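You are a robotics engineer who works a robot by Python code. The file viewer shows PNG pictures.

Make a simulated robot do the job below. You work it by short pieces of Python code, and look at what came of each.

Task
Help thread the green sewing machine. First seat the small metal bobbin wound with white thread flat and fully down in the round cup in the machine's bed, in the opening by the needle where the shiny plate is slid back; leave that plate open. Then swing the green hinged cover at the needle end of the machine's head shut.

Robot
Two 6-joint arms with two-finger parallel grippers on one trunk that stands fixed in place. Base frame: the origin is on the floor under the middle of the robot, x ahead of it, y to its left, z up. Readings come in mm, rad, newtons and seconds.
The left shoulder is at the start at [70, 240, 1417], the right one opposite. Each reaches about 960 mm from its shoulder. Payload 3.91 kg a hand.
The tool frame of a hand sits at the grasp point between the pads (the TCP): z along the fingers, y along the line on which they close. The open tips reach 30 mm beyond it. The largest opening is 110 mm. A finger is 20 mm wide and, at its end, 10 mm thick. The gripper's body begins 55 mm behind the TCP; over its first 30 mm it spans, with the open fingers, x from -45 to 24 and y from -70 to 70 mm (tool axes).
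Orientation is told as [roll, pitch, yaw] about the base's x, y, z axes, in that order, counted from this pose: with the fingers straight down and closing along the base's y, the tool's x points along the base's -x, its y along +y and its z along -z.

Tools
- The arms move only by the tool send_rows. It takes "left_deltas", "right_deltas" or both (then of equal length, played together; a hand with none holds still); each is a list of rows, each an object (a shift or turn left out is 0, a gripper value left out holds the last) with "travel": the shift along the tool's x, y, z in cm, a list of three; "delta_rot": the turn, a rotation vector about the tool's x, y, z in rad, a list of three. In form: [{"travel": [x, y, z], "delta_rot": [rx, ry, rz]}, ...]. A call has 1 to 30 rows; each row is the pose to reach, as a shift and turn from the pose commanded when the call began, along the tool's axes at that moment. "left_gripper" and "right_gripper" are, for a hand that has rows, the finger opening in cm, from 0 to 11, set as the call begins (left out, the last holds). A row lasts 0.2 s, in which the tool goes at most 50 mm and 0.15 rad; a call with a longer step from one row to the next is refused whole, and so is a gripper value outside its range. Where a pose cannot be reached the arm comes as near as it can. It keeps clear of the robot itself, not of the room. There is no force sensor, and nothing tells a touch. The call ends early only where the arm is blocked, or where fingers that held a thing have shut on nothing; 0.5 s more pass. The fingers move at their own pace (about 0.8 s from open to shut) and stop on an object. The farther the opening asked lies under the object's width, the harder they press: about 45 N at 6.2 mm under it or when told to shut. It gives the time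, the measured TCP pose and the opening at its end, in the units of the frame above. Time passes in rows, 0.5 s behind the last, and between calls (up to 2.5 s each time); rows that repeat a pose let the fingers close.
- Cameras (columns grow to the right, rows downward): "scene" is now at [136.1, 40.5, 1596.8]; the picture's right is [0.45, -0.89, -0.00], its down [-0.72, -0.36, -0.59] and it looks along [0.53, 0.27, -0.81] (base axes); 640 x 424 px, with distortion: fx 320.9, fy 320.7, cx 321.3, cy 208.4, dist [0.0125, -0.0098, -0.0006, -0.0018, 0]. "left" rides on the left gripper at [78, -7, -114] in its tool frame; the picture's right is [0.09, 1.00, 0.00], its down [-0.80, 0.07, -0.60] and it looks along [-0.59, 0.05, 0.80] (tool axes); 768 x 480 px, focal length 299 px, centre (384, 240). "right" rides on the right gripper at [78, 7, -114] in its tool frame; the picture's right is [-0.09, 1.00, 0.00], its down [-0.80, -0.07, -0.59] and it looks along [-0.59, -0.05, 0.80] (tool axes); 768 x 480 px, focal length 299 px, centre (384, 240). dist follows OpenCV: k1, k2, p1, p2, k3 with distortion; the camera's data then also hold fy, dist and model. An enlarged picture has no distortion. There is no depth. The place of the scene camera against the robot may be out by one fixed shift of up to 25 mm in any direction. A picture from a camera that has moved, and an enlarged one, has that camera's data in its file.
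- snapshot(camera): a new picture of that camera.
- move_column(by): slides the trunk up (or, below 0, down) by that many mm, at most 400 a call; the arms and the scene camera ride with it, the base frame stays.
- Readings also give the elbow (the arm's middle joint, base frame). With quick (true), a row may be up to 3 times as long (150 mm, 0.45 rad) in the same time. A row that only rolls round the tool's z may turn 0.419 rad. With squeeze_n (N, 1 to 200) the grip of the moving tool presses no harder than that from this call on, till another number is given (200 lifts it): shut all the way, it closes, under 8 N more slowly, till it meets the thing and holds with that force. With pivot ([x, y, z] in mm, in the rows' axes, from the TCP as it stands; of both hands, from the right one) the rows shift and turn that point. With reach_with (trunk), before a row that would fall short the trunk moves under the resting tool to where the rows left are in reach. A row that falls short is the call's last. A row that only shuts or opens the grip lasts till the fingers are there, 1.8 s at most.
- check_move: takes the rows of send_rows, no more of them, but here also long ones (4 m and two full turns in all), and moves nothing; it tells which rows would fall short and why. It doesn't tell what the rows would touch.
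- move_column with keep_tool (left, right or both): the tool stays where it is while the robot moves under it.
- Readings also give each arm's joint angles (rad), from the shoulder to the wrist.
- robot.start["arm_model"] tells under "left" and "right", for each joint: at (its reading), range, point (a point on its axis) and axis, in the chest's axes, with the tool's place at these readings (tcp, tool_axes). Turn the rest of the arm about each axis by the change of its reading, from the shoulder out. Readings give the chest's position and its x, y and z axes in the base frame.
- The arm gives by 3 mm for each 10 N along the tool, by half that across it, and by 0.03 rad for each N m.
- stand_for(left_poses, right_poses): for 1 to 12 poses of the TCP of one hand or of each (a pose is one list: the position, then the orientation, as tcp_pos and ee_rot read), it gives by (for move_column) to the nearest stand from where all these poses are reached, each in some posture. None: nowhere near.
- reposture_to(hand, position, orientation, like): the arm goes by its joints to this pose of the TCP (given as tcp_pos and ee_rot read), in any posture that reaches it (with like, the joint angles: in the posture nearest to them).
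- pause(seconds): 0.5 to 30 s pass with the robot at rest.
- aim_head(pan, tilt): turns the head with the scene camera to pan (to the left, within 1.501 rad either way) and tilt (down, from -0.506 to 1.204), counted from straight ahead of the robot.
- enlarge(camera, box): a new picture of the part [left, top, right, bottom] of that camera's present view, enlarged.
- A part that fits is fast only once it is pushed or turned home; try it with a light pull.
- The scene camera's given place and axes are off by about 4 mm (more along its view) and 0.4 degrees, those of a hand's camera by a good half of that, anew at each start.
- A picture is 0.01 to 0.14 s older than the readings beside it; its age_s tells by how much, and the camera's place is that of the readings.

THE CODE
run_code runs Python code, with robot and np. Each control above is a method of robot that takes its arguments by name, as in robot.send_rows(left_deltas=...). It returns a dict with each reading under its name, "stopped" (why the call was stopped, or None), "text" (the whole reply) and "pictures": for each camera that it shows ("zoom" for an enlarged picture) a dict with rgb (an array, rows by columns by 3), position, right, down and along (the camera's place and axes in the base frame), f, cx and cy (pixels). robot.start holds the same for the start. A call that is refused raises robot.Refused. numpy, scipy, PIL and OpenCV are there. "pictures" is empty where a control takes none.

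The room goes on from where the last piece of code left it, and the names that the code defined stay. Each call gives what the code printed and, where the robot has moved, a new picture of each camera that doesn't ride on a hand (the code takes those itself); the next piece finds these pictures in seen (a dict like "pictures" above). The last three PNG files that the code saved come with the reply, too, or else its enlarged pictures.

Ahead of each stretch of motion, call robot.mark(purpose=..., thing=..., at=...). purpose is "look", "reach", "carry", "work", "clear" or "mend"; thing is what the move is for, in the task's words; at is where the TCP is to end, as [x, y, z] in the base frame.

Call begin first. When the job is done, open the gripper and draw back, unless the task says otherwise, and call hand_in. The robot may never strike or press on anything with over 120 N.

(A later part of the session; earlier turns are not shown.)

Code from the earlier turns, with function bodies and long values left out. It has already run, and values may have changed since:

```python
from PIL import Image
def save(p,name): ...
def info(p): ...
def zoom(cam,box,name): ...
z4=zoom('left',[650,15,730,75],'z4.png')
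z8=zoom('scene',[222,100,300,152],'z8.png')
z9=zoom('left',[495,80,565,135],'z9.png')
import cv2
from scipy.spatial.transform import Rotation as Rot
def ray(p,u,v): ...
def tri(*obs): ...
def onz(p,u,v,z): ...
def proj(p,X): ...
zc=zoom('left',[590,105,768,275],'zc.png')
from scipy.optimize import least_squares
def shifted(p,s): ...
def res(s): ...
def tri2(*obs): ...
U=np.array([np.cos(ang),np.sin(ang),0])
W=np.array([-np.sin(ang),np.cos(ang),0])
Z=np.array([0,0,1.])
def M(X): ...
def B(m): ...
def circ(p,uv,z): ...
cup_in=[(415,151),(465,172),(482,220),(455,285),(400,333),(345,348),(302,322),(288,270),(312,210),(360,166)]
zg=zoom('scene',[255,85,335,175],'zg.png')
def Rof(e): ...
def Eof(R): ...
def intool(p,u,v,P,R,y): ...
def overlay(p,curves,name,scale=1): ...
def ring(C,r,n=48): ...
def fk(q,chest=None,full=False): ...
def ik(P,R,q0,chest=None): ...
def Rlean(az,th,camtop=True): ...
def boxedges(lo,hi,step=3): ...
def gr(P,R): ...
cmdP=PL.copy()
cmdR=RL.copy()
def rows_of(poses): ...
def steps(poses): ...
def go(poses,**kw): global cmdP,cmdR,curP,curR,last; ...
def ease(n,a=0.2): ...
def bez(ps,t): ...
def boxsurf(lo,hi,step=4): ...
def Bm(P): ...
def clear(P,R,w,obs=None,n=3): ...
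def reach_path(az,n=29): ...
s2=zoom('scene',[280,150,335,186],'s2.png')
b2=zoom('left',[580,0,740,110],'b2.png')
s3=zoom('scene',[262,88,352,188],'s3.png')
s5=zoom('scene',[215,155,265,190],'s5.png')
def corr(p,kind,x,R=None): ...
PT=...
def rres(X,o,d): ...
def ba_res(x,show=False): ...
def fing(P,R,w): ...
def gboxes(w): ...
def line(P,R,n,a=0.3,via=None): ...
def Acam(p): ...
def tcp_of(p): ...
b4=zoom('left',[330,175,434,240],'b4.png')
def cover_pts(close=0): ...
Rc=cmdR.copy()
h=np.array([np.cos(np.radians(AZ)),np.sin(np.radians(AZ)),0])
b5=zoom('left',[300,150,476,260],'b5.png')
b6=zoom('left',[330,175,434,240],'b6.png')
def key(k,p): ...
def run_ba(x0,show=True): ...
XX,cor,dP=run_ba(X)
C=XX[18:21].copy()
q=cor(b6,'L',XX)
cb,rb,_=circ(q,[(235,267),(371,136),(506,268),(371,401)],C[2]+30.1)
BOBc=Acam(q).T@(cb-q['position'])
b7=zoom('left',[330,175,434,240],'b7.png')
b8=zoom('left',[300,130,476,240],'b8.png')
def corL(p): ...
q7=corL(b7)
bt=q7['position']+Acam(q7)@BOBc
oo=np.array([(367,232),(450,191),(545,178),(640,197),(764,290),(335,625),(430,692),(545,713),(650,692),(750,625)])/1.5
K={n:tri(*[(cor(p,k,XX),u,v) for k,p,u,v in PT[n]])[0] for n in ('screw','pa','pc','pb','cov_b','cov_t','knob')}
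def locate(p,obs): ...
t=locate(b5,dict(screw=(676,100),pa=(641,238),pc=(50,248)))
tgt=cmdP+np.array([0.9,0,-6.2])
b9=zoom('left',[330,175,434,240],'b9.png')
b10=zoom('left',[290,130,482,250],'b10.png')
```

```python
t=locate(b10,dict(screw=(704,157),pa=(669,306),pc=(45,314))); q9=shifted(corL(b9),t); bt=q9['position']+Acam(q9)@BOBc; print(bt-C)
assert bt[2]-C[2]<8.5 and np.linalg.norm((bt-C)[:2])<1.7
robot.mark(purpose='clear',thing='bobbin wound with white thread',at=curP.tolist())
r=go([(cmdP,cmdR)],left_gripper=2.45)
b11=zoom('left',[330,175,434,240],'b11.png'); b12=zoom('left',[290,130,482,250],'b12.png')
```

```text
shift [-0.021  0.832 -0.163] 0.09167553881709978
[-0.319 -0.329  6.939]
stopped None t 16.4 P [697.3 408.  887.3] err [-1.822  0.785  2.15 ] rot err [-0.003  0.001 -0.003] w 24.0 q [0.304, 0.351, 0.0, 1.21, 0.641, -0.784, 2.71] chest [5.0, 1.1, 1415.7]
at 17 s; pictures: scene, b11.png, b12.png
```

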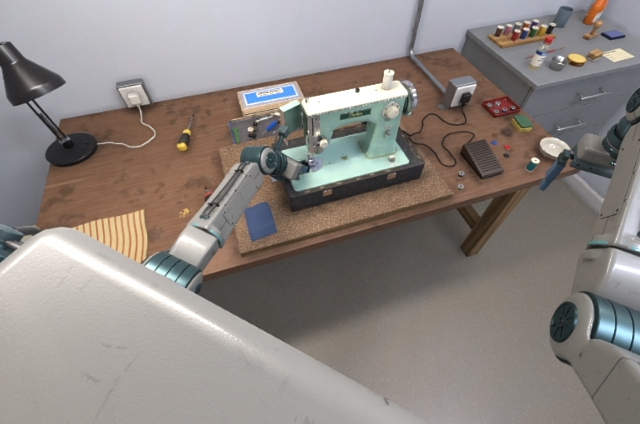

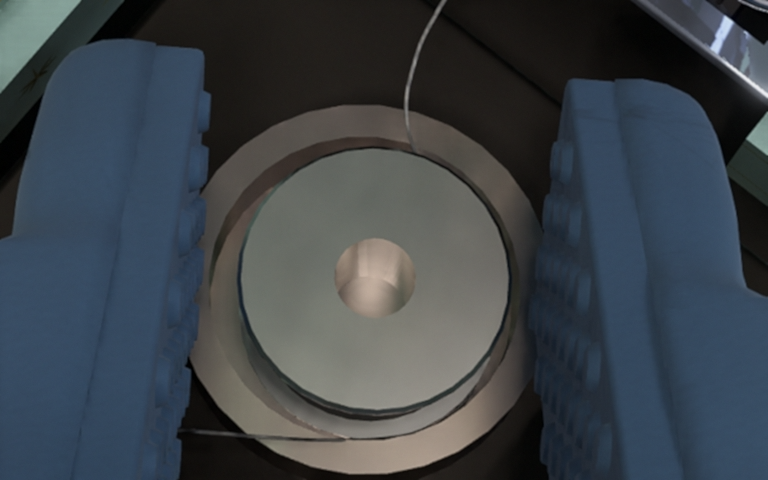

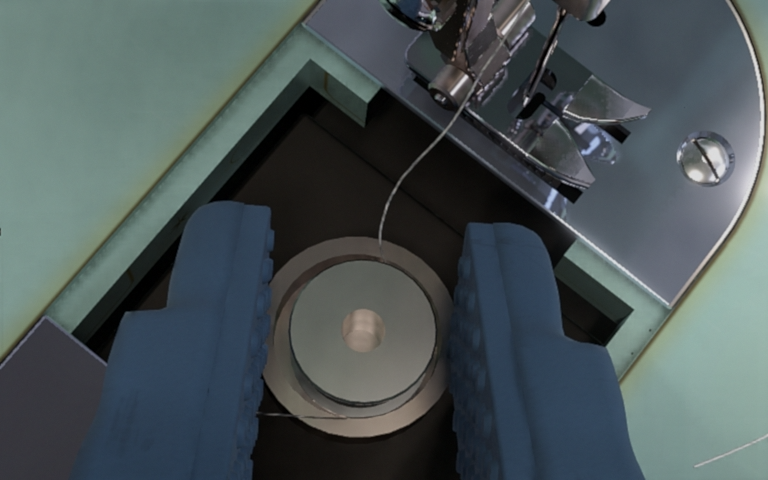

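```python
O=np.r_[K['pa'][:2],0]
ZT=K['cov_t'][2]
print(M(K['cov_t']),M(K['cov_b']),M(K['knob']),M(K['pc']),M(C))
for n,(k,p,u,v) in dict(inner_hinge=('L',zc,453,428),outer_hinge=('L',zc,507,461),inner_free=('L',zc,734,226),outer_free=('S',z8,464,64),ih2=('S',zg,344,86),oh2=('S',zg,324,70),if2=('S',zg,266,123),of2=('S',zg,244,106),headcorner=('L',zc,358,247)).items():
    print(n,M(onz(cor(p,k,XX),u,v,ZT)))
s11=zoom('scene',[272,92,327,150],'s11.png')
p6=robot.snapshot(camera='left')['pictures']['left']; save(p6,'l.png')
Image.fromarray(s3['rgb'][20:280,180:420]).resize((960,1040),Image.LANCZOS).save('o1.png')
```

```text
[ -56.921   40.917 1072.791] [-57.422  41.297 952.439] [   6.63    46.621 1094.891] [-53.132  62.835 869.025] [-27.074  31.27  857.469]
inner_hinge [  -6.7     61.639 1072.791]
outer_hinge [ -13.863   80.02  1072.791]
inner_free [ -56.948   40.987 1072.791]
outer_free [ -64.896   59.947 1072.791]
ih2 [  -7.344   61.323 1072.791]
oh2 [ -14.051   78.982 1072.791]
if2 [ -56.746   42.896 1072.791]
of2 [ -64.633   61.164 1072.791]
headcorner [  -2.809    1.614 1072.791]
at 17 s; pictures: s11.png, l.png, o1.png
```

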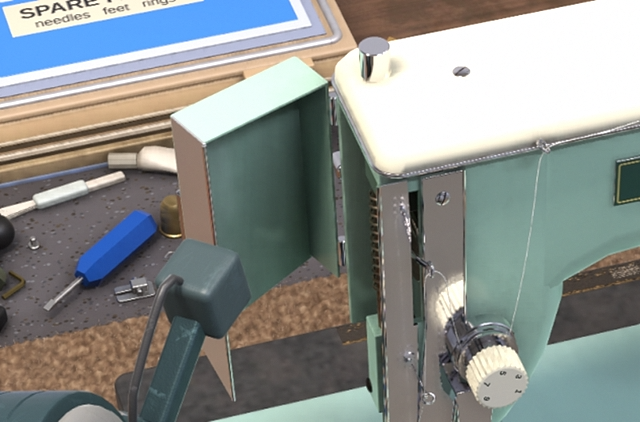

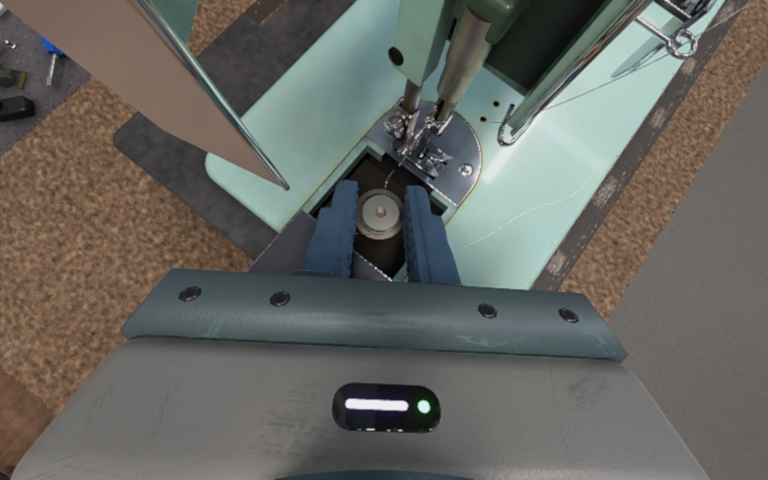

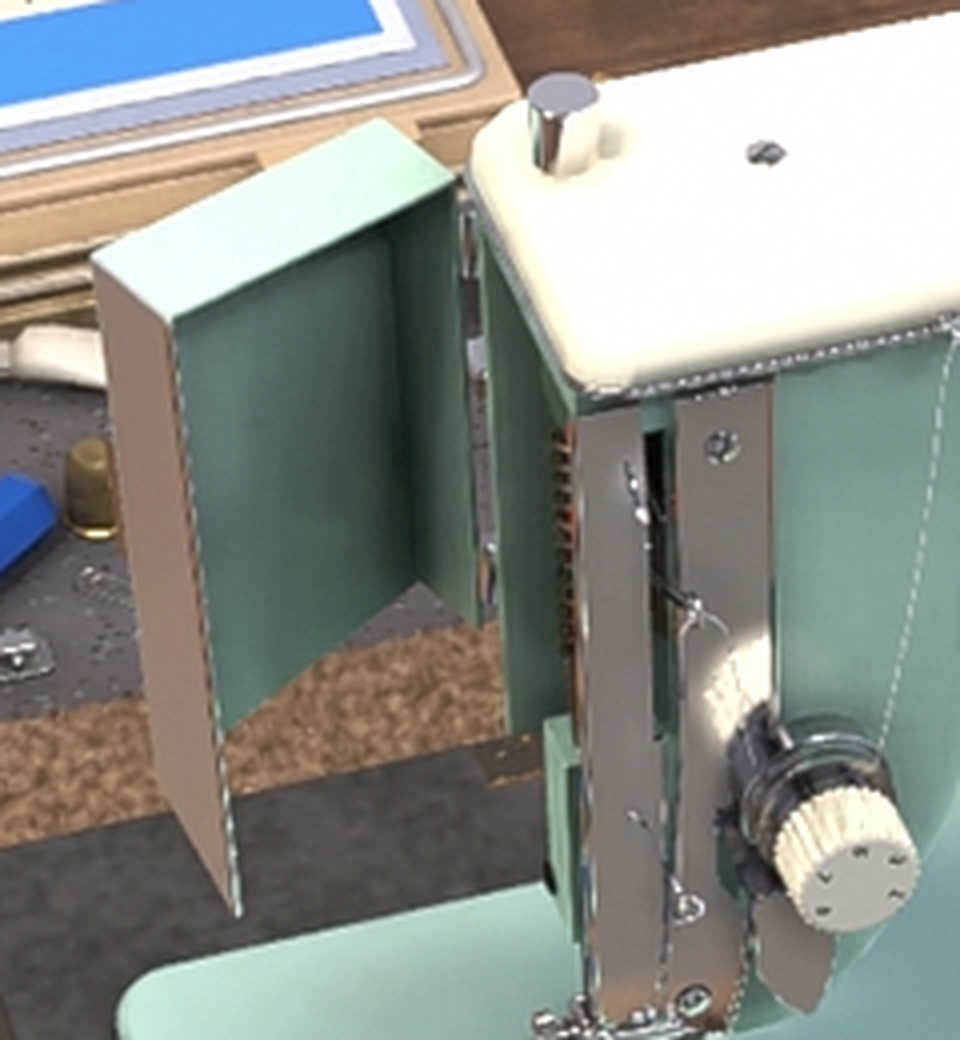

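```python
HINGE=np.array([-3.6,61.0,0]); OPEN=67.8
def covm(a,b,z,close):
    e1=np.array([-np.sin(np.radians(OPEN)),-np.cos(np.radians(OPEN)),0]); e2=np.array([e1[1],-e1[0],0])
    Q=np.array([-6.5,61.6,0])+np.multiply.outer(a,e1)+np.multiply.outer(b,e2)+np.multiply.outer(z,Z)
    return HINGE+Rot.from_rotvec(Z*np.radians(close)).apply(Q-HINGE)
def cover_pts(close=0):
    P=boxsurf([0,0,952],[55,20.2,1073],2); P=P[P[:,2]>=952+P[:,1]*1.2]
    return Bm(covm(P[:,0],P[:,1],P[:,2],close))
print(covm(55,0,0,OPEN),covm(55,20.2,0,OPEN),covm(0,0,0,OPEN))
OBS=dict(head=Bm(boxsurf([-3,0,945],[60,62,1084])),topknob=Bm(boxsurf([0,40,1084],[14,54,1097])),tension=Bm(boxsurf([20,-26,970],[47,0,1005])),lever=Bm(boxsurf([8,-24,1010],[22,0,1060])),
 foot=Bm(boxsurf([0,18,870],[20,50,954],3)),plate=Bm(boxsurf([-122,0,868.5],[-53.2,62.6,869.6],1.5)),cover=cover_pts(0),
 ledge=Bm(boxsurf([-55,-20,860],[0,4.3,868.3],1.5)),screw=Bm(boxsurf([-13,25,905],[0,38,930],2)))
Pnow=tcp_of(b9)[0]+dP(b6,XX)+t; err=Pnow-cmdP; print(err)
keep=(cmdP.copy(),cmdR.copy())
Pout=cmdP-62*h+62*Z
path1=line(Pout,Rc,8,a=0.4,via=[cmdP+24*Z-2*h])
for P,R in path1: print((P+err).round(),clear(P+err,R,24.5))
cmdP=Pout.copy()
Rp=Rlean(-48,52); TIP=np.array([9.5,9.0,29.3]); ZC=1045
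Ppre=B(covm(42,20.2+14,ZC,0))-Rp@TIP
path2=line(Ppre-err,Rp,12,a=0.3,via=[cmdP+[-15,35,70],Ppre+[-45,40,0]])
print(steps(path2).max(0))
q_=np.array(last['left_joint angles'])
for P,R in path2: q_=ik(P,R,q_)[0]; print((P+err).round(),q_.round(2),clear(P+err,R,0))
path3=[]
for al in np.linspace(0,OPEN,8):
    P=B(covm(42,20.2,ZC,al))-Rp@TIP; ob=dict(OBS); ob['cover']=cover_pts(al); q_=ik(P,Rp,q_)[0]; print(round(al),P.round(),q_.round(2),clear(P,Rp,0,ob,4)); path3.append((P-err,Rp))
cmdP,cmdR=keep
print(robot.check_move(left_deltas=rows_of(path1+path2+path3))['text'])
```

```text
[-5.251  3.542  0.   ] [-25.451   3.542   0.   ] [-5.251 58.542  0.   ]
[-2.519  0.041  1.284]
[696. 407. 888.] [(2.5, 'ledge', 'f1'), (3.4, 'plate', 'f2'), (4.4, 'foot', 'f1')]
[695. 408. 893.] [(4.3, 'ledge', 'f1'), (5.2, 'foot', 'f1'), (5.7, 'plate', 'f2')]
[691. 408. 902.] [(7.0, 'ledge', 'f1'), (8.4, 'plate', 'f2'), (9.0, 'foot', 'f1')]
[680. 410. 914.] [(12.7, 'screw', 'f1'), (16.6, 'plate', 'f2'), (17.9, 'ledge', 'f1')]
[665. 413. 927.] [(26.1, 'cover', 'f2b'), (27.2, 'screw', 'f1'), (27.3, 'cover', 'f2')]
[650. 415. 939.] [(30.1, 'cover', 'f2'), (34.4, 'cover', 'f2b'), (41.4, 'plate', 'f2')]
[639. 417. 946.] [(32.9, 'cover', 'f2'), (44.4, 'cover', 'f2b'), (48.6, 'plate', 'f2')]
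[636. 418. 948.] [(34.7, 'cover', 'f2'), (48.2, 'cover', 'f2b'), (51.0, 'plate', 'f2')]
[24.531  0.08 ]
[635. 420. 952.] [ 0.15  0.48  0.    1.53  0.66 -0.91  2.88] [(36.6, 'cover', 'f2'), (41.6, 'cover', 'f1'), (49.7, 'cover', 'f2b')]
[633. 425. 962.] [ 0.15  0.51  0.    1.54  0.72 -0.92  2.85] [(34.6, 'cover', 'f2'), (39.1, 'cover', 'f1'), (51.2, 'cover', 'f2b')]
[632. 436. 978.] [ 0.15  0.56  0.    1.54  0.82 -0.93  2.78] [(35.1, 'cover', 'f2'), (37.8, 'cover', 'f1'), (53.3, 'cover', 'f2b')]
[635. 451. 997.] [ 0.17  0.62  0.    1.52  0.96 -0.95  2.68] [(36.5, 'cover', 'f2'), (36.8, 'cover', 'f1'), (55.3, 'cover', 'f2b')]
[ 640.  467. 1014.] [ 0.21  0.67  0.    1.48  1.09 -0.98  2.55] [(36.6, 'cover', 'f2'), (36.8, 'cover', 'f1'), (55.5, 'cover', 'f2b')]
[ 649.  481. 1029.] [ 0.26  0.69  0.    1.41  1.21 -1.03  2.42] [(34.1, 'cover', 'f1'), (34.1, 'cover', 'f2'), (53.3, 'cover', 'f2b')]
[ 661.  492. 1040.] [ 0.33  0.7   0.    1.33  1.29 -1.09  2.29] [(30.0, 'cover', 'f1'), (31.2, 'cover', 'f2'), (49.5, 'cover', 'f1b')]
[ 675.  498. 1049.] [ 0.41  0.69  0.    1.23  1.34 -1.17  2.16] [(24.5, 'cover', 'f1'), (29.1, 'cover', 'f2'), (43.1, 'cover', 'f1b')]
[ 689.  498. 1054.] [ 0.49  0.66  0.    1.13  1.35 -1.24  2.05] [(19.1, 'cover', 'f1'), (27.1, 'cover', 'f2'), (34.4, 'cover', 'f1b')]
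[ 700.  494. 1055.] [ 0.55  0.64  0.    1.06  1.35 -1.28  1.98] [(16.3, 'cover', 'f1'), (25.5, 'cover', 'f2'), (25.9, 'cover', 'f1b')]
[ 707.  489. 1056.] [ 0.58  0.62  0.    1.02  1.35 -1.31  1.93] [(14.0, 'cover', 'f1'), (20.0, 'cover', 'f1b'), (23.1, 'cover', 'f2')]
[ 710.  487. 1056.] [ 0.59  0.62  0.    1.    1.34 -1.32  1.92] [(12.9, 'cover', 'f1'), (17.9, 'cover', 'f1b'), (22.0, 'cover', 'f2')]
0 [ 704.  474. 1056.] [ 0.55  0.62  0.    1.08  1.35 -1.31  1.97] [(-0.6, 'cover', 'f1'), (8.0, 'cover', 'f2'), (8.1, 'cover', 'f1b'), (16.6, 'cover', 'f2b')]
10 [ 698.  468. 1056.] [ 0.52  0.62  0.    1.12  1.35 -1.3   1.99] [(-0.6, 'cover', 'f1'), (7.1, 'cover', 'f2'), (9.2, 'cover', 'f1b'), (18.7, 'cover', 'f2b')]
19 [ 694.  461. 1056.] [ 0.5   0.62  0.    1.16  1.35 -1.29  2.01] [(-0.5, 'cover', 'f1'), (6.1, 'cover', 'f2'), (10.8, 'cover', 'f1b'), (20.3, 'cover', 'f2b')]
29 [ 690.  454. 1056.] [ 0.48  0.62  0.    1.19  1.34 -1.29  2.03] [(-0.4, 'cover', 'f1'), (4.9, 'cover', 'f2'), (12.7, 'cover', 'f1b'), (21.3, 'cover', 'f2b')]
39 [ 688.  446. 1056.] [ 0.47  0.61  0.    1.22  1.34 -1.28  2.05] [(-0.3, 'cover', 'f1'), (3.7, 'cover', 'f2'), (14.9, 'cover', 'f1b'), (21.7, 'cover', 'f2b')]
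48 [ 687.  437. 1056.] [ 0.46  0.6   0.    1.24  1.32 -1.28  2.07] [(-0.2, 'cover', 'f1'), (2.2, 'cover', 'f2'), (17.0, 'cover', 'f1b'), (21.5, 'cover', 'f2b')]
58 [ 688.  429. 1056.] [ 0.46  0.59  0.    1.26  1.31 -1.27  2.09] [(-0.1, 'cover', 'f1'), (0.8, 'cover', 'f2'), (18.9, 'cover', 'f1b'), (20.7, 'cover', 'f2b')]
68 [ 690.  421. 1056.] [ 0.46  0.58  0.    1.27  1.29 -1.27  2.1 ] [(-0.8, 'cover', 'f2'), (-0.4, 'cover', 'f1'), (18.5, 'cover', 'f2b'), (19.3, 'cover', 'f1b')]
every row is in reach
at 17 s; pictures: scene
```

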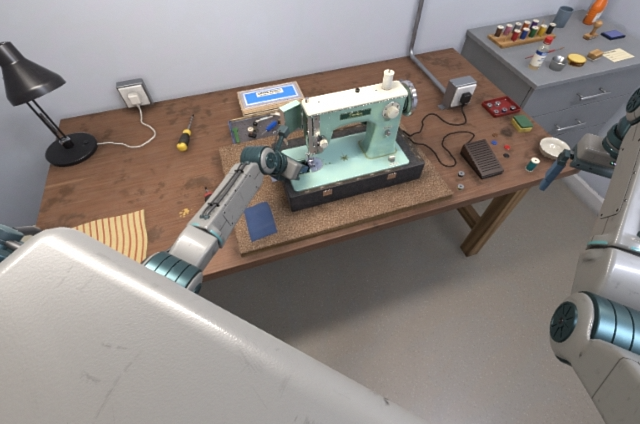

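```python
robot.mark(purpose='clear',thing='bobbin wound with white thread',at=(Pout+err).tolist())
r=go(path1)
p7=robot.snapshot(camera='left')['pictures']['left']; u,v=proj(corL(p7),C); print(u,v)
b13=zoom('left',[int(u-48),int(v-30),int(u+48),int(v+30)],'b13.png'); s12=zoom('scene',[280,150,325,180],'s12.png')
```

```text
stopped None t 18.8 P [636.1 418.1 950.1] err [-1.964  0.119  2.95 ] rot err [-0.003  0.001 -0.003] w 24.0 q [0.14, 0.482, 0.0, 1.55, 0.649, -0.911, 2.906] chest [4.6, 1.4, 1415.7]
379.1045767423346 159.48302785040582
at 19 s; pictures: scene, b13.png, s12.png
```

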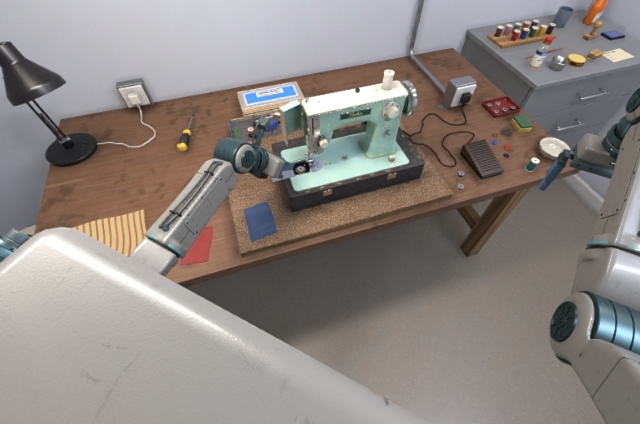

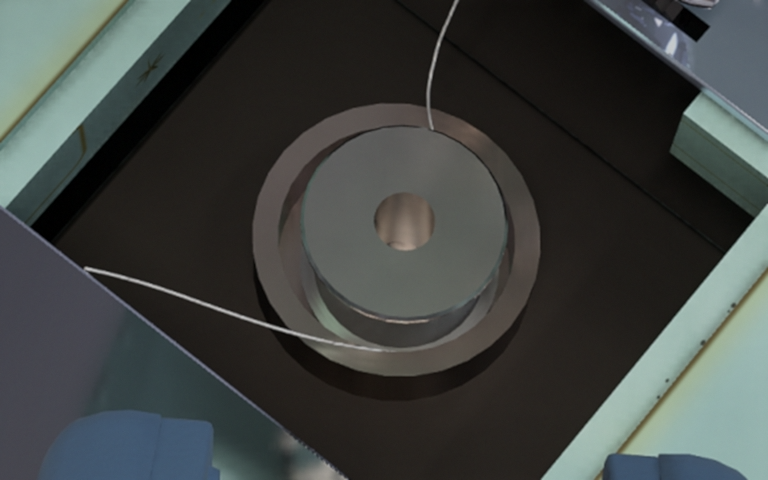

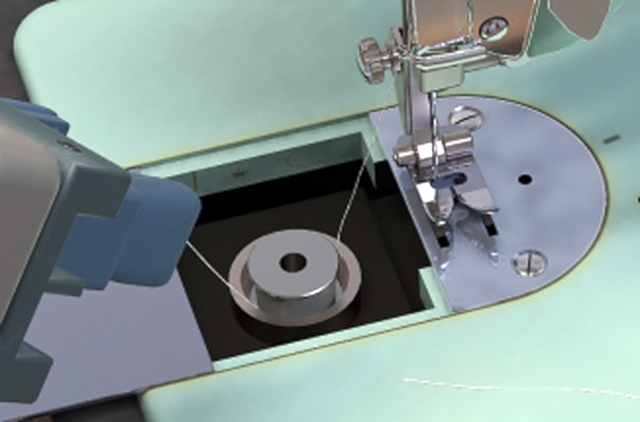

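```python
views=[(corL(b11),[(365,104),(270,128),(204,190),(470,141),(538,222),(365,473),(250,433),(470,440),(192,362)],(375,277)),
(corL(b13),[(252,238),(395,102),(540,240),(398,376),(293,143),(499,336)],(404.5,221)),
(corr(s12,'S',XX),[(229,277),(362,277),(296,326),(250,313),(342,312)],(293,262))]
obs=[]
for q,oo,c in views:
    cc,rr,sd=circ(q,oo,C[2]); q2=shifted(q,C-cc); obs.append((q2,*c)); print(rr,sd,C-cc)
bt,e=tri(*obs); print(bt-C,e)
for i in (1,2): overlay(obs[i][0],[(ring(bt,10),(255,0,0)),(ring(bt-11*Z,10),(255,255,0)),(ring(C,XX[21]),(0,255,0))],'o%d.png'%i,1.5)
q=cor(s2,'S',XX); overlay(q,[(ring(C,XX[22]),(255,0,0)),(ring(C-6*Z,XX[22]),(0,255,0))],'o3.png',2)
```

```text
14.42027949255987 0.06588840496094829 [-0.202  0.851  0.   ]
14.451349278126898 0.07310815747391267 [-0.57   1.261  0.   ]
14.618703203967062 0.12444372288412778 [-0.291  0.349  0.   ]
[-0.909 -0.311  5.83 ] [0.17, 0.04, 0.21]
at 19 s; pictures: o1.png, o2.png, o3.png
```

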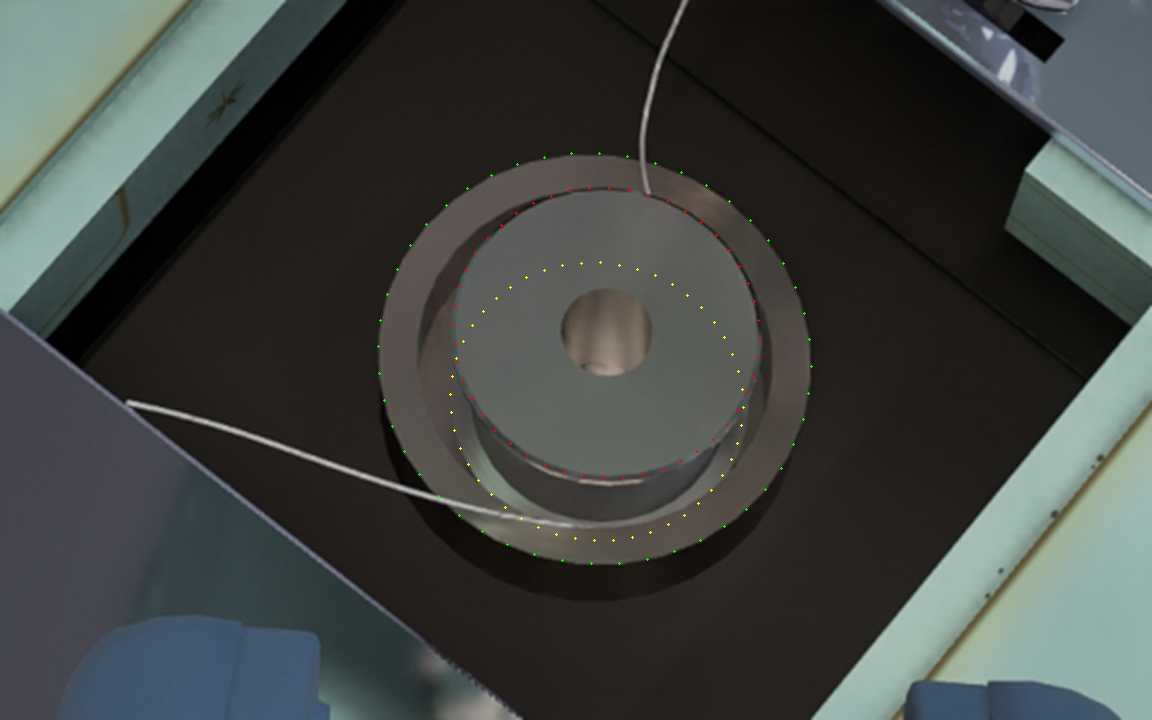

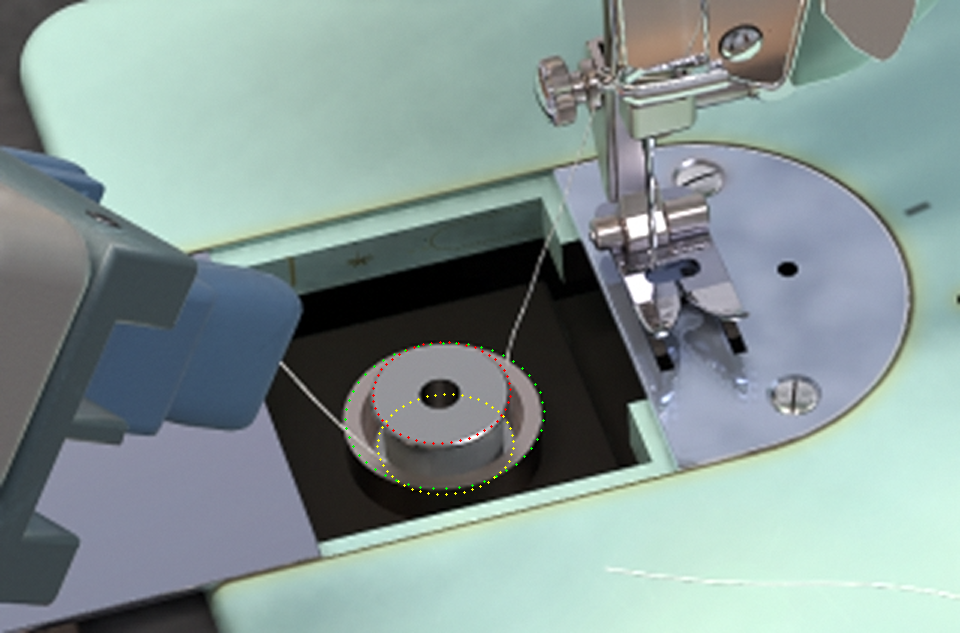

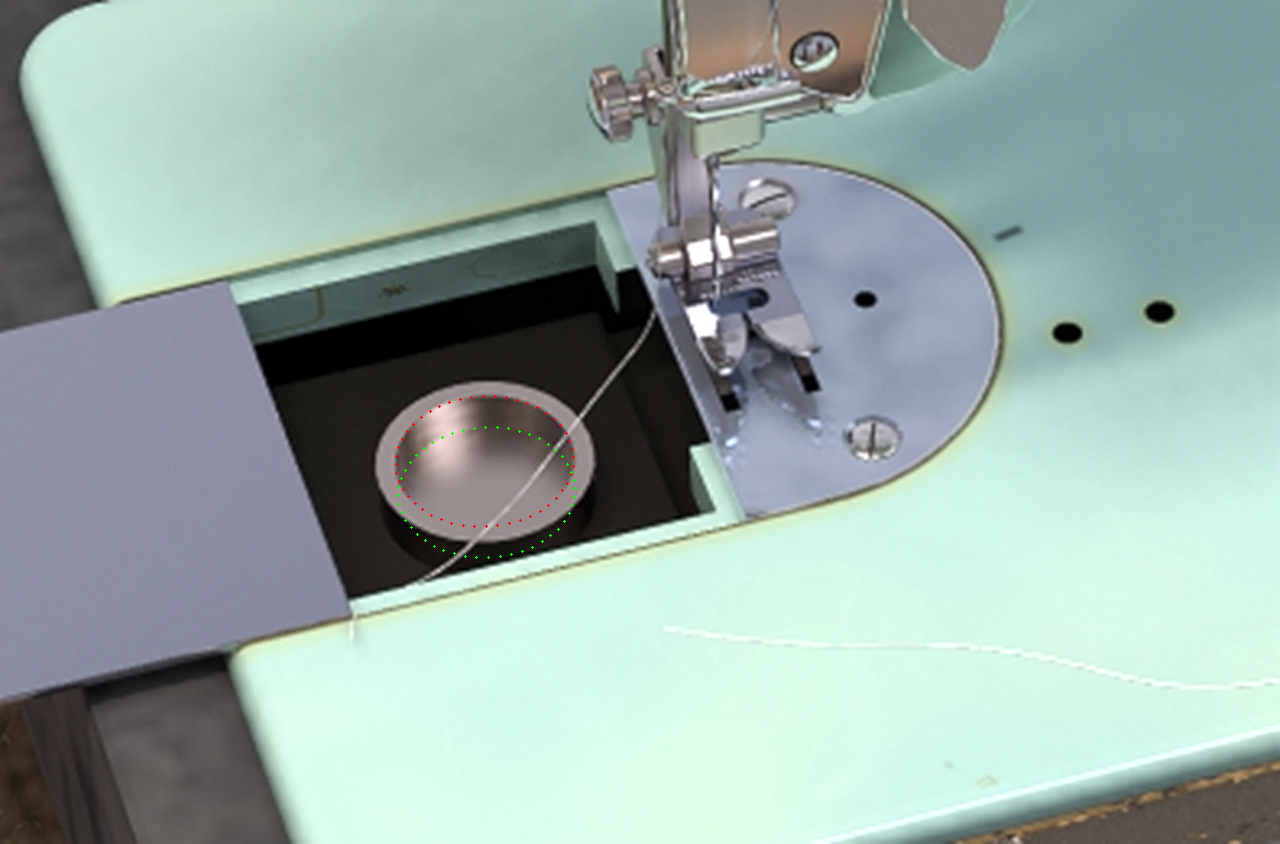

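```python
def crop(p,box,sc,curves=(),g=1):
    x0,y0,x1,y1=box; im=p['rgb'][y0:y1,x0:x1].astype(float); lo,hi=np.percentile(im,1),np.percentile(im,99.5)
    im=(255*np.clip((im-lo)/(hi-lo),0,1)**g).astype(np.uint8); im=cv2.resize(im,None,fx=sc,fy=sc,interpolation=cv2.INTER_CUBIC)
    for pts,col in curves:
        for q in proj(p,np.array(pts)).reshape(-1,2): cv2.circle(im,(int(round((q[0]-x0)*sc)),int(round((q[1]-y0)*sc))),1,col,-1)
    return im
qa=cor(z9,'L',XX); cc,_,_=circ(qa,cup_in,C[2]); qb=cor(b2,'L',XX); qs=cor(s2,'S',XX)
cur=lambda c:[(ring(c,XX[22],24),(255,0,0)),(ring(c-5*Z,XX[22],24),(0,255,255)),(ring(c-6*Z,XX[22],24),(0,255,0))]
Image.fromarray(np.hstack([crop(qa,(260,120,510,370),3,cur(cc),0.8),crop(qb,(215,170,403,358),4,cur(C))[:750]])).save('o1.png')
qz=cor(z4,'L',XX); cb_,r_,_=circ(qz,[(440,147),(475,165),(478,205),(440,268),(385,306),(345,313),(318,285),(325,240),(370,178)],800.9); print(r_)
q5=cor(s5,'S',XX); c5=onz(q5,326,271,800.9)
cur2=lambda c:[(ring(c,10.1,24),(255,0,0)),(ring(c-11*Z,10.1,24),(0,255,255)),(ring(c-12*Z,10.1,24),(0,255,0))]
Image.fromarray(np.hstack([crop(qz,(245,110,495,350),3,cur2(cb_)),crop(q5,(285,240,375,330),8,cur2(c5))])).save('o2.png')
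Image.fromarray(np.hstack([crop(b4,(321,217,421,317),5),crop(b9,(320,217,420,317),5),crop(b11,(325,227,425,327),5)])).save('o3.png')
```

```text
10.049298710179835
at 19 s; pictures: o1.png, o2.png, o3.png
```

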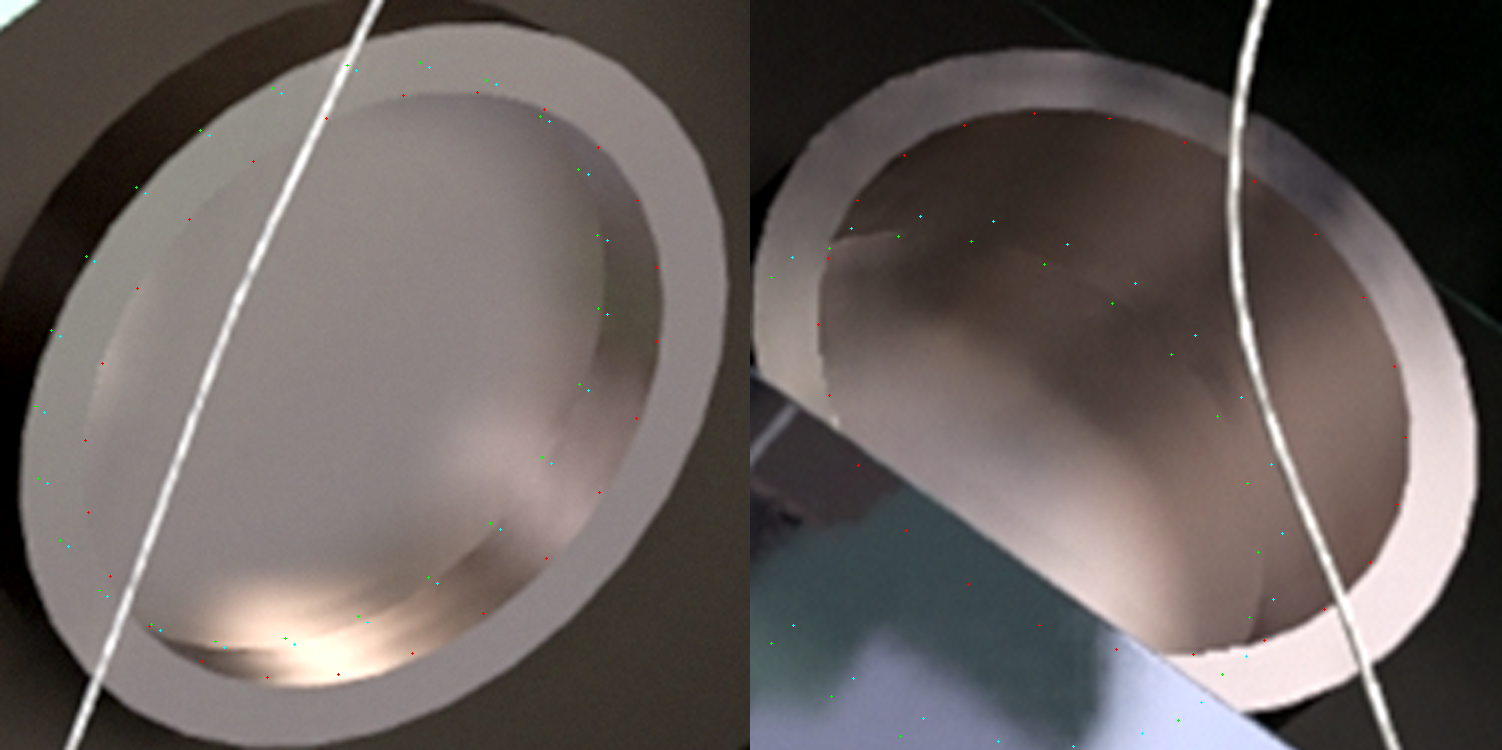

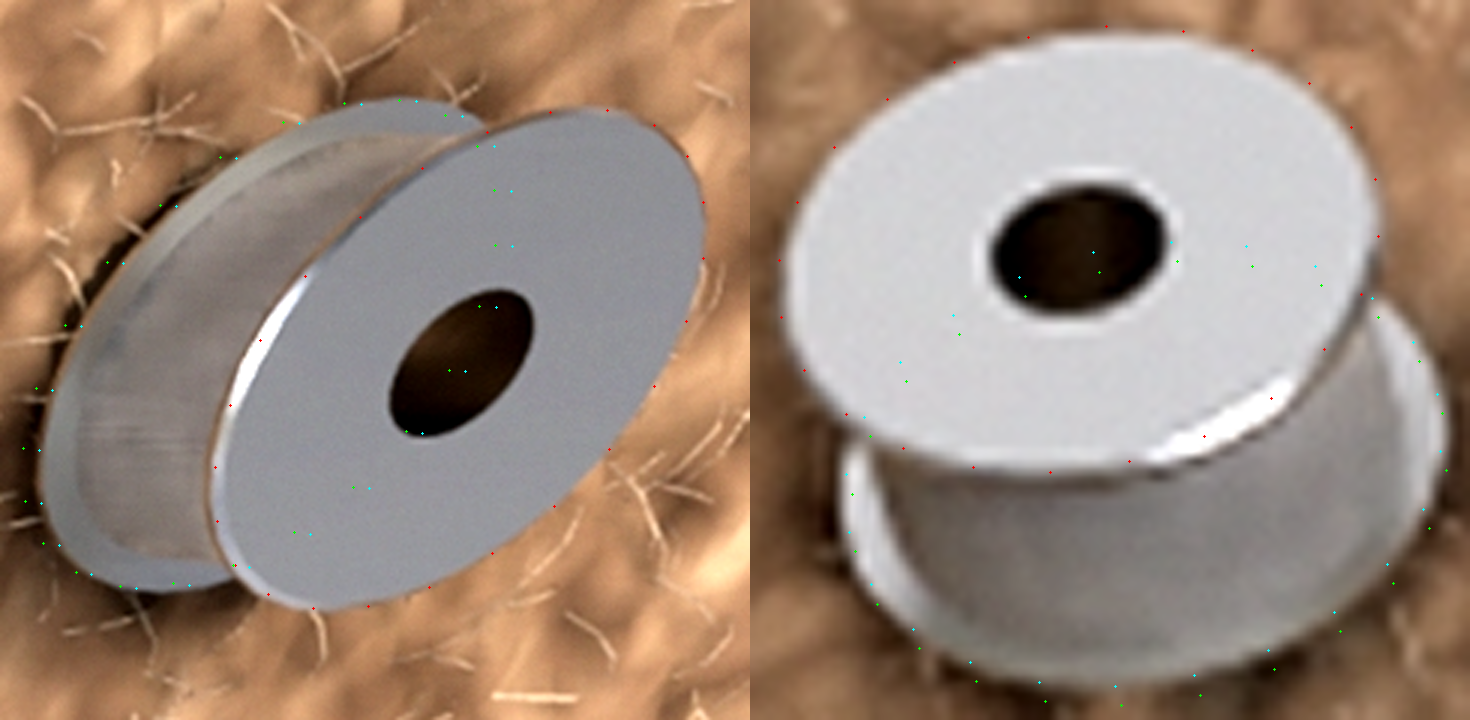

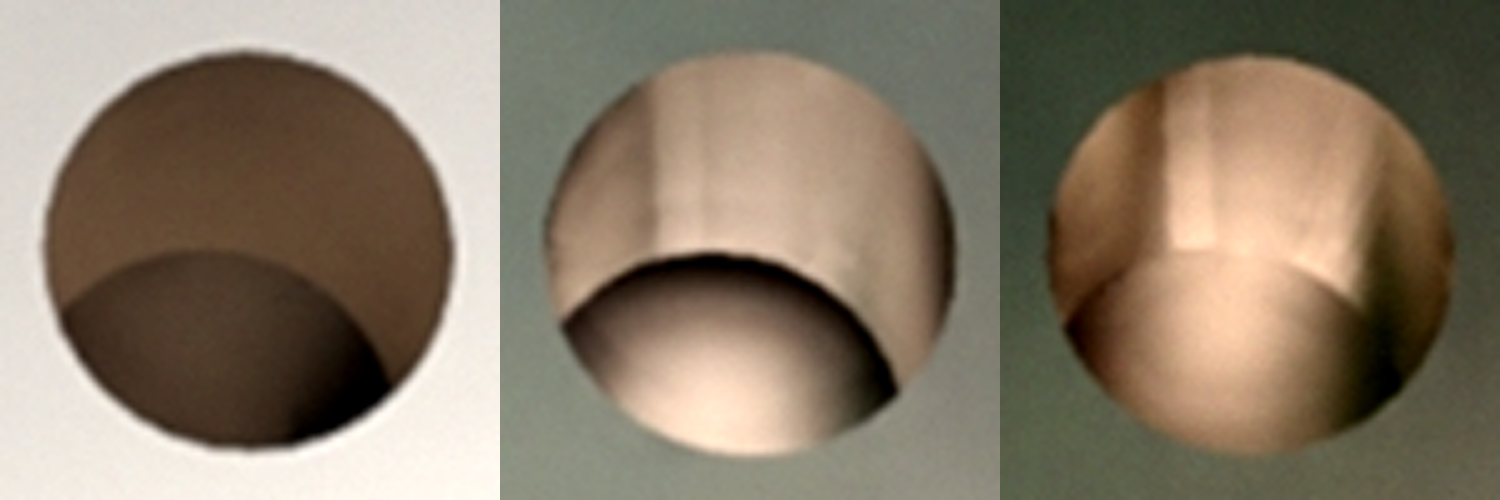

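```python
robot.mark(purpose='reach',thing='green hinged cover',at=Ppre.tolist())
r=go(path2,left_gripper=0)
p8=robot.snapshot(camera='left')['pictures']['left']; Pt,Rt=tcp_of(p8); print(Pt,Ppre)
s13=zoom('scene',[250,75,340,155],'s13.png')
def cov_edges(al):
    E=boxedges([0,0,977],[55,20.2,1073],1.5); return Bm(covm(E[:,0],E[:,1],E[:,2],al))
overlay(corL(p8),[(cov_edges(0),(255,0,0))],'o1.png',2)
```

```text
stopped None t 21.5 P [ 712.2  488.9 1057.7] err [-0.047  1.84   3.431] rot err [-0.004  0.001 -0.004] w 0.0 q [0.576, 0.63, 0.0, 1.038, 1.358, -1.321, 1.939] chest [5.4, 2.2, 1416.4]
[ 712.05   488.936 1056.067] [ 709.728  487.102 1055.553]
at 22 s; pictures: scene, s13.png, o1.png
```

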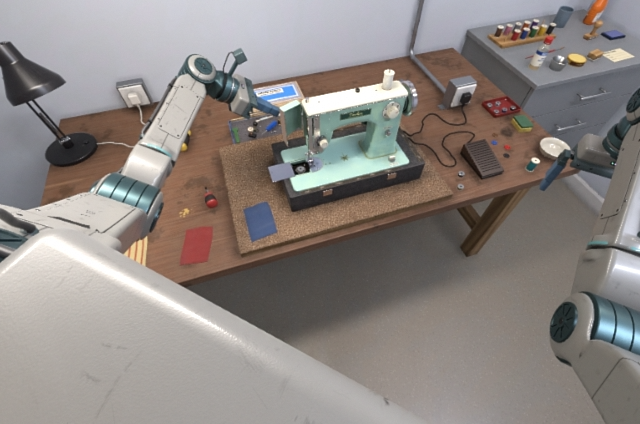

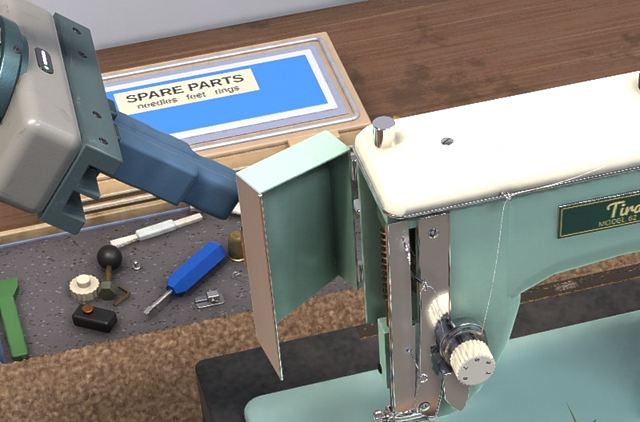

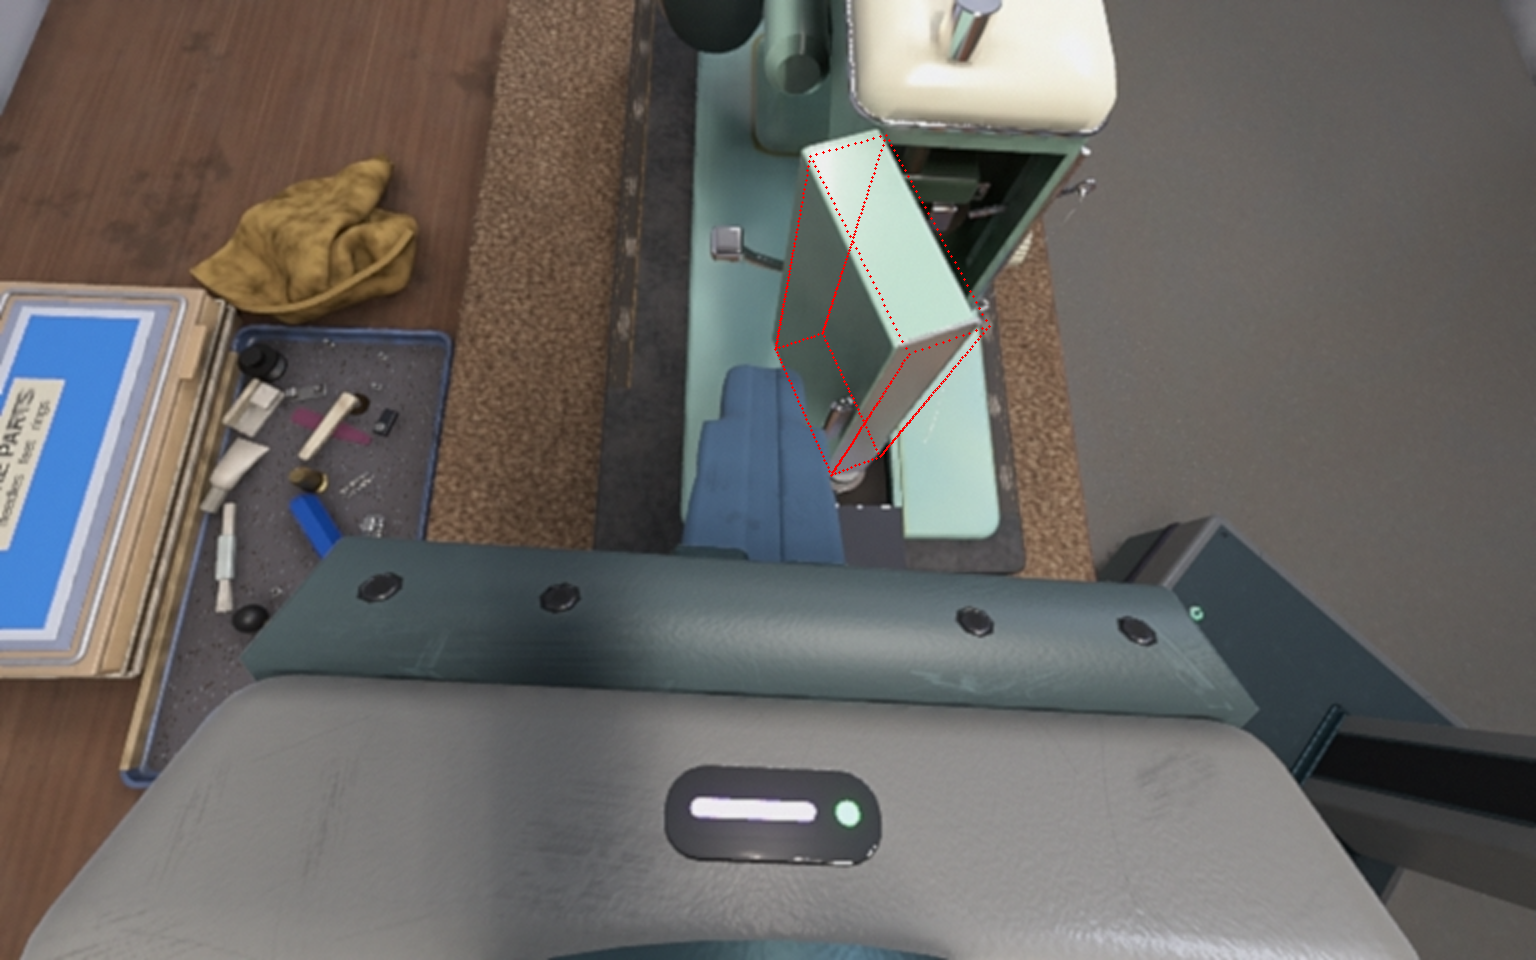

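```python
err=(Pt+curP)/2-cmdP+np.array([0.2,-0.5,0]); print(err)
way=[cmdP]+[B(covm(42,20.2,ZC,al))-Rp@TIP-err for al in np.linspace(0,OPEN-1,40)]
way=np.array(way); L=np.r_[0,np.cumsum(np.linalg.norm(np.diff(way,axis=0),axis=1))]
path3=[(np.array([np.interp(s*L[-1],L,way[:,i]) for i in range(3)]),Rp) for s in ease(12,0.25)]
robot.mark(purpose='work',thing='green hinged cover',at=(way[-1]+err).tolist())
r=go(path3)
p9=robot.snapshot(camera='left')['pictures']['left']; Pt,Rt=tcp_of(p9); print(M(Pt+Rt@TIP))
s14=zoom('scene',[272,88,332,158],'s14.png'); b14=zoom('left',[290,110,480,230],'b14.png')
```

```text
[0.078 1.358 2.615]
stopped None t 24.3 P [ 687.9  421.8 1055.6] err [-1.682  1.499  2.662] rot err [-0.001  0.004  0.   ] w 0.0 q [0.442, 0.588, 0.0, 1.297, 1.302, -1.272, 2.114] chest [5.3, 2.0, 1416.3]
[ -27.963   15.524 1045.171]
at 24 s; pictures: scene, s14.png, b14.png
```

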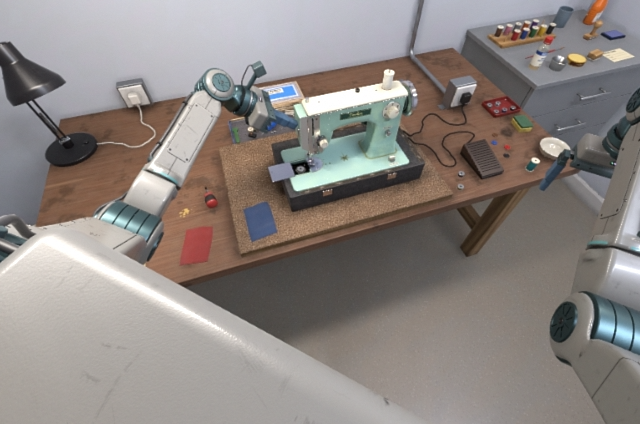

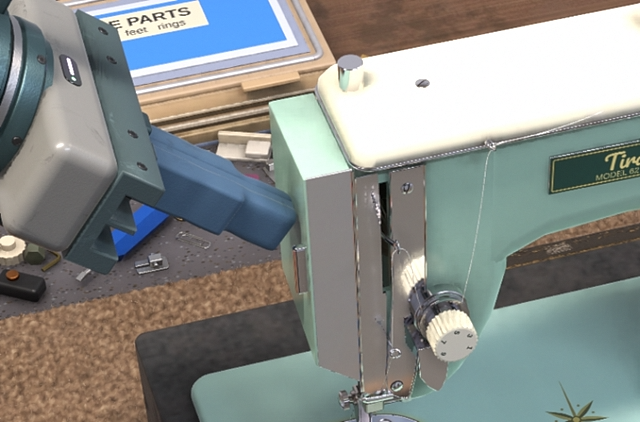

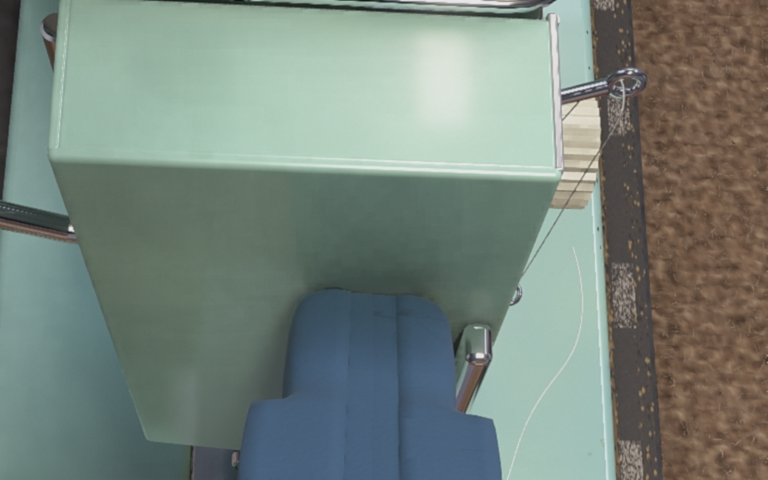

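```python
q=corL(b14); a_=M(onz(q,54,156,ZT)); b_=M(onz(q,558,171,ZT)); print(a_,b_,np.degrees(np.arctan2(a_[0]-b_[0],a_[1]-b_[1])))
b15=zoom('left',[295,70,455,170],'b15.png'); s15=zoom('scene',[292,98,322,128],'s15.png'); save(p9,'l.png')
```

```text
[ -24.712   60.339 1072.791] [ -23.911    5.731 1072.791] -0.841228040629118
at 24 s; pictures: b15.png, s15.png, l.png
```

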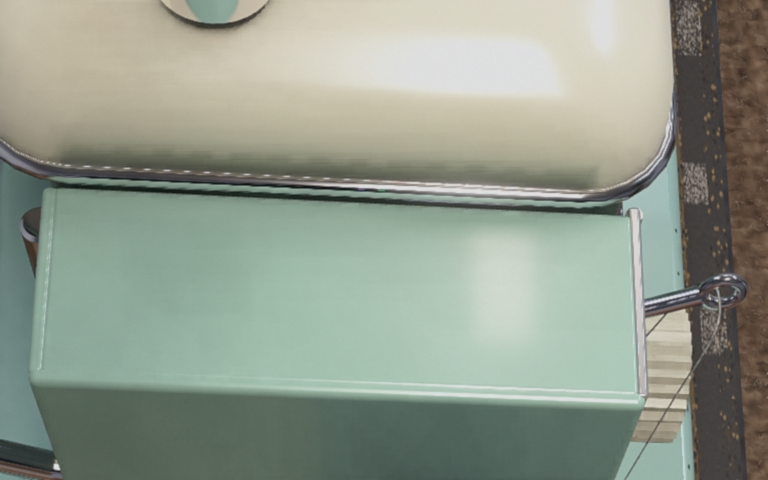

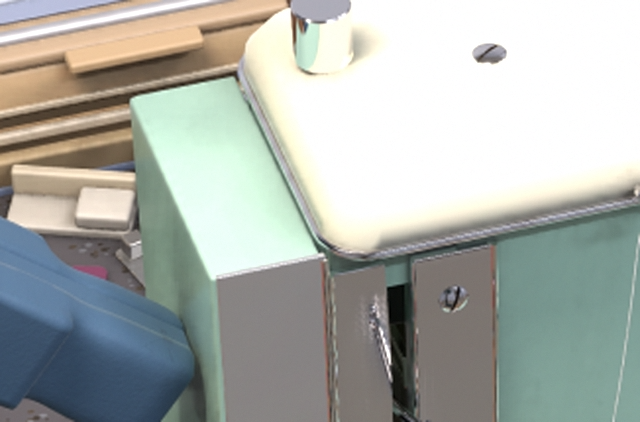

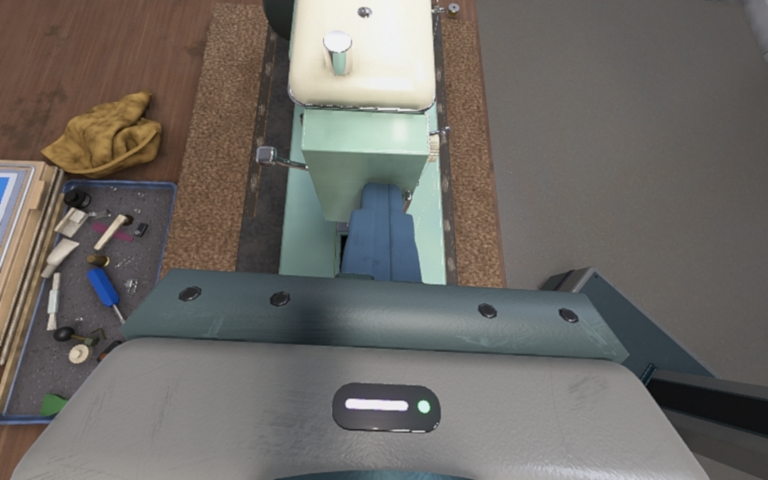

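```python
tgt=cmdP+3.2*U+1.0*W
robot.mark(purpose='work',thing='green hinged cover',at=(Pt+tgt-cmdP).tolist())
r=go(line(tgt,Rp,2))
b16=zoom('left',[290,90,480,210],'b16.png'); s16=zoom('scene',[292,98,322,128],'s16.png'); Pt,Rt=tcp_of(b16); print(M(Pt+Rt@TIP))
```

```text
stopped None t 25.0 P [ 687.9  421.7 1055.7] err [-4.652  2.955  2.762] rot err [-0.002  0.003 -0.003] w 0.0 q [0.447, 0.585, 0.0, 1.293, 1.295, -1.276, 2.114] chest [3.2, 4.3, 1415.6]
[ -27.889   15.449 1045.235]
at 25 s; pictures: scene, b16.png, s16.png
```

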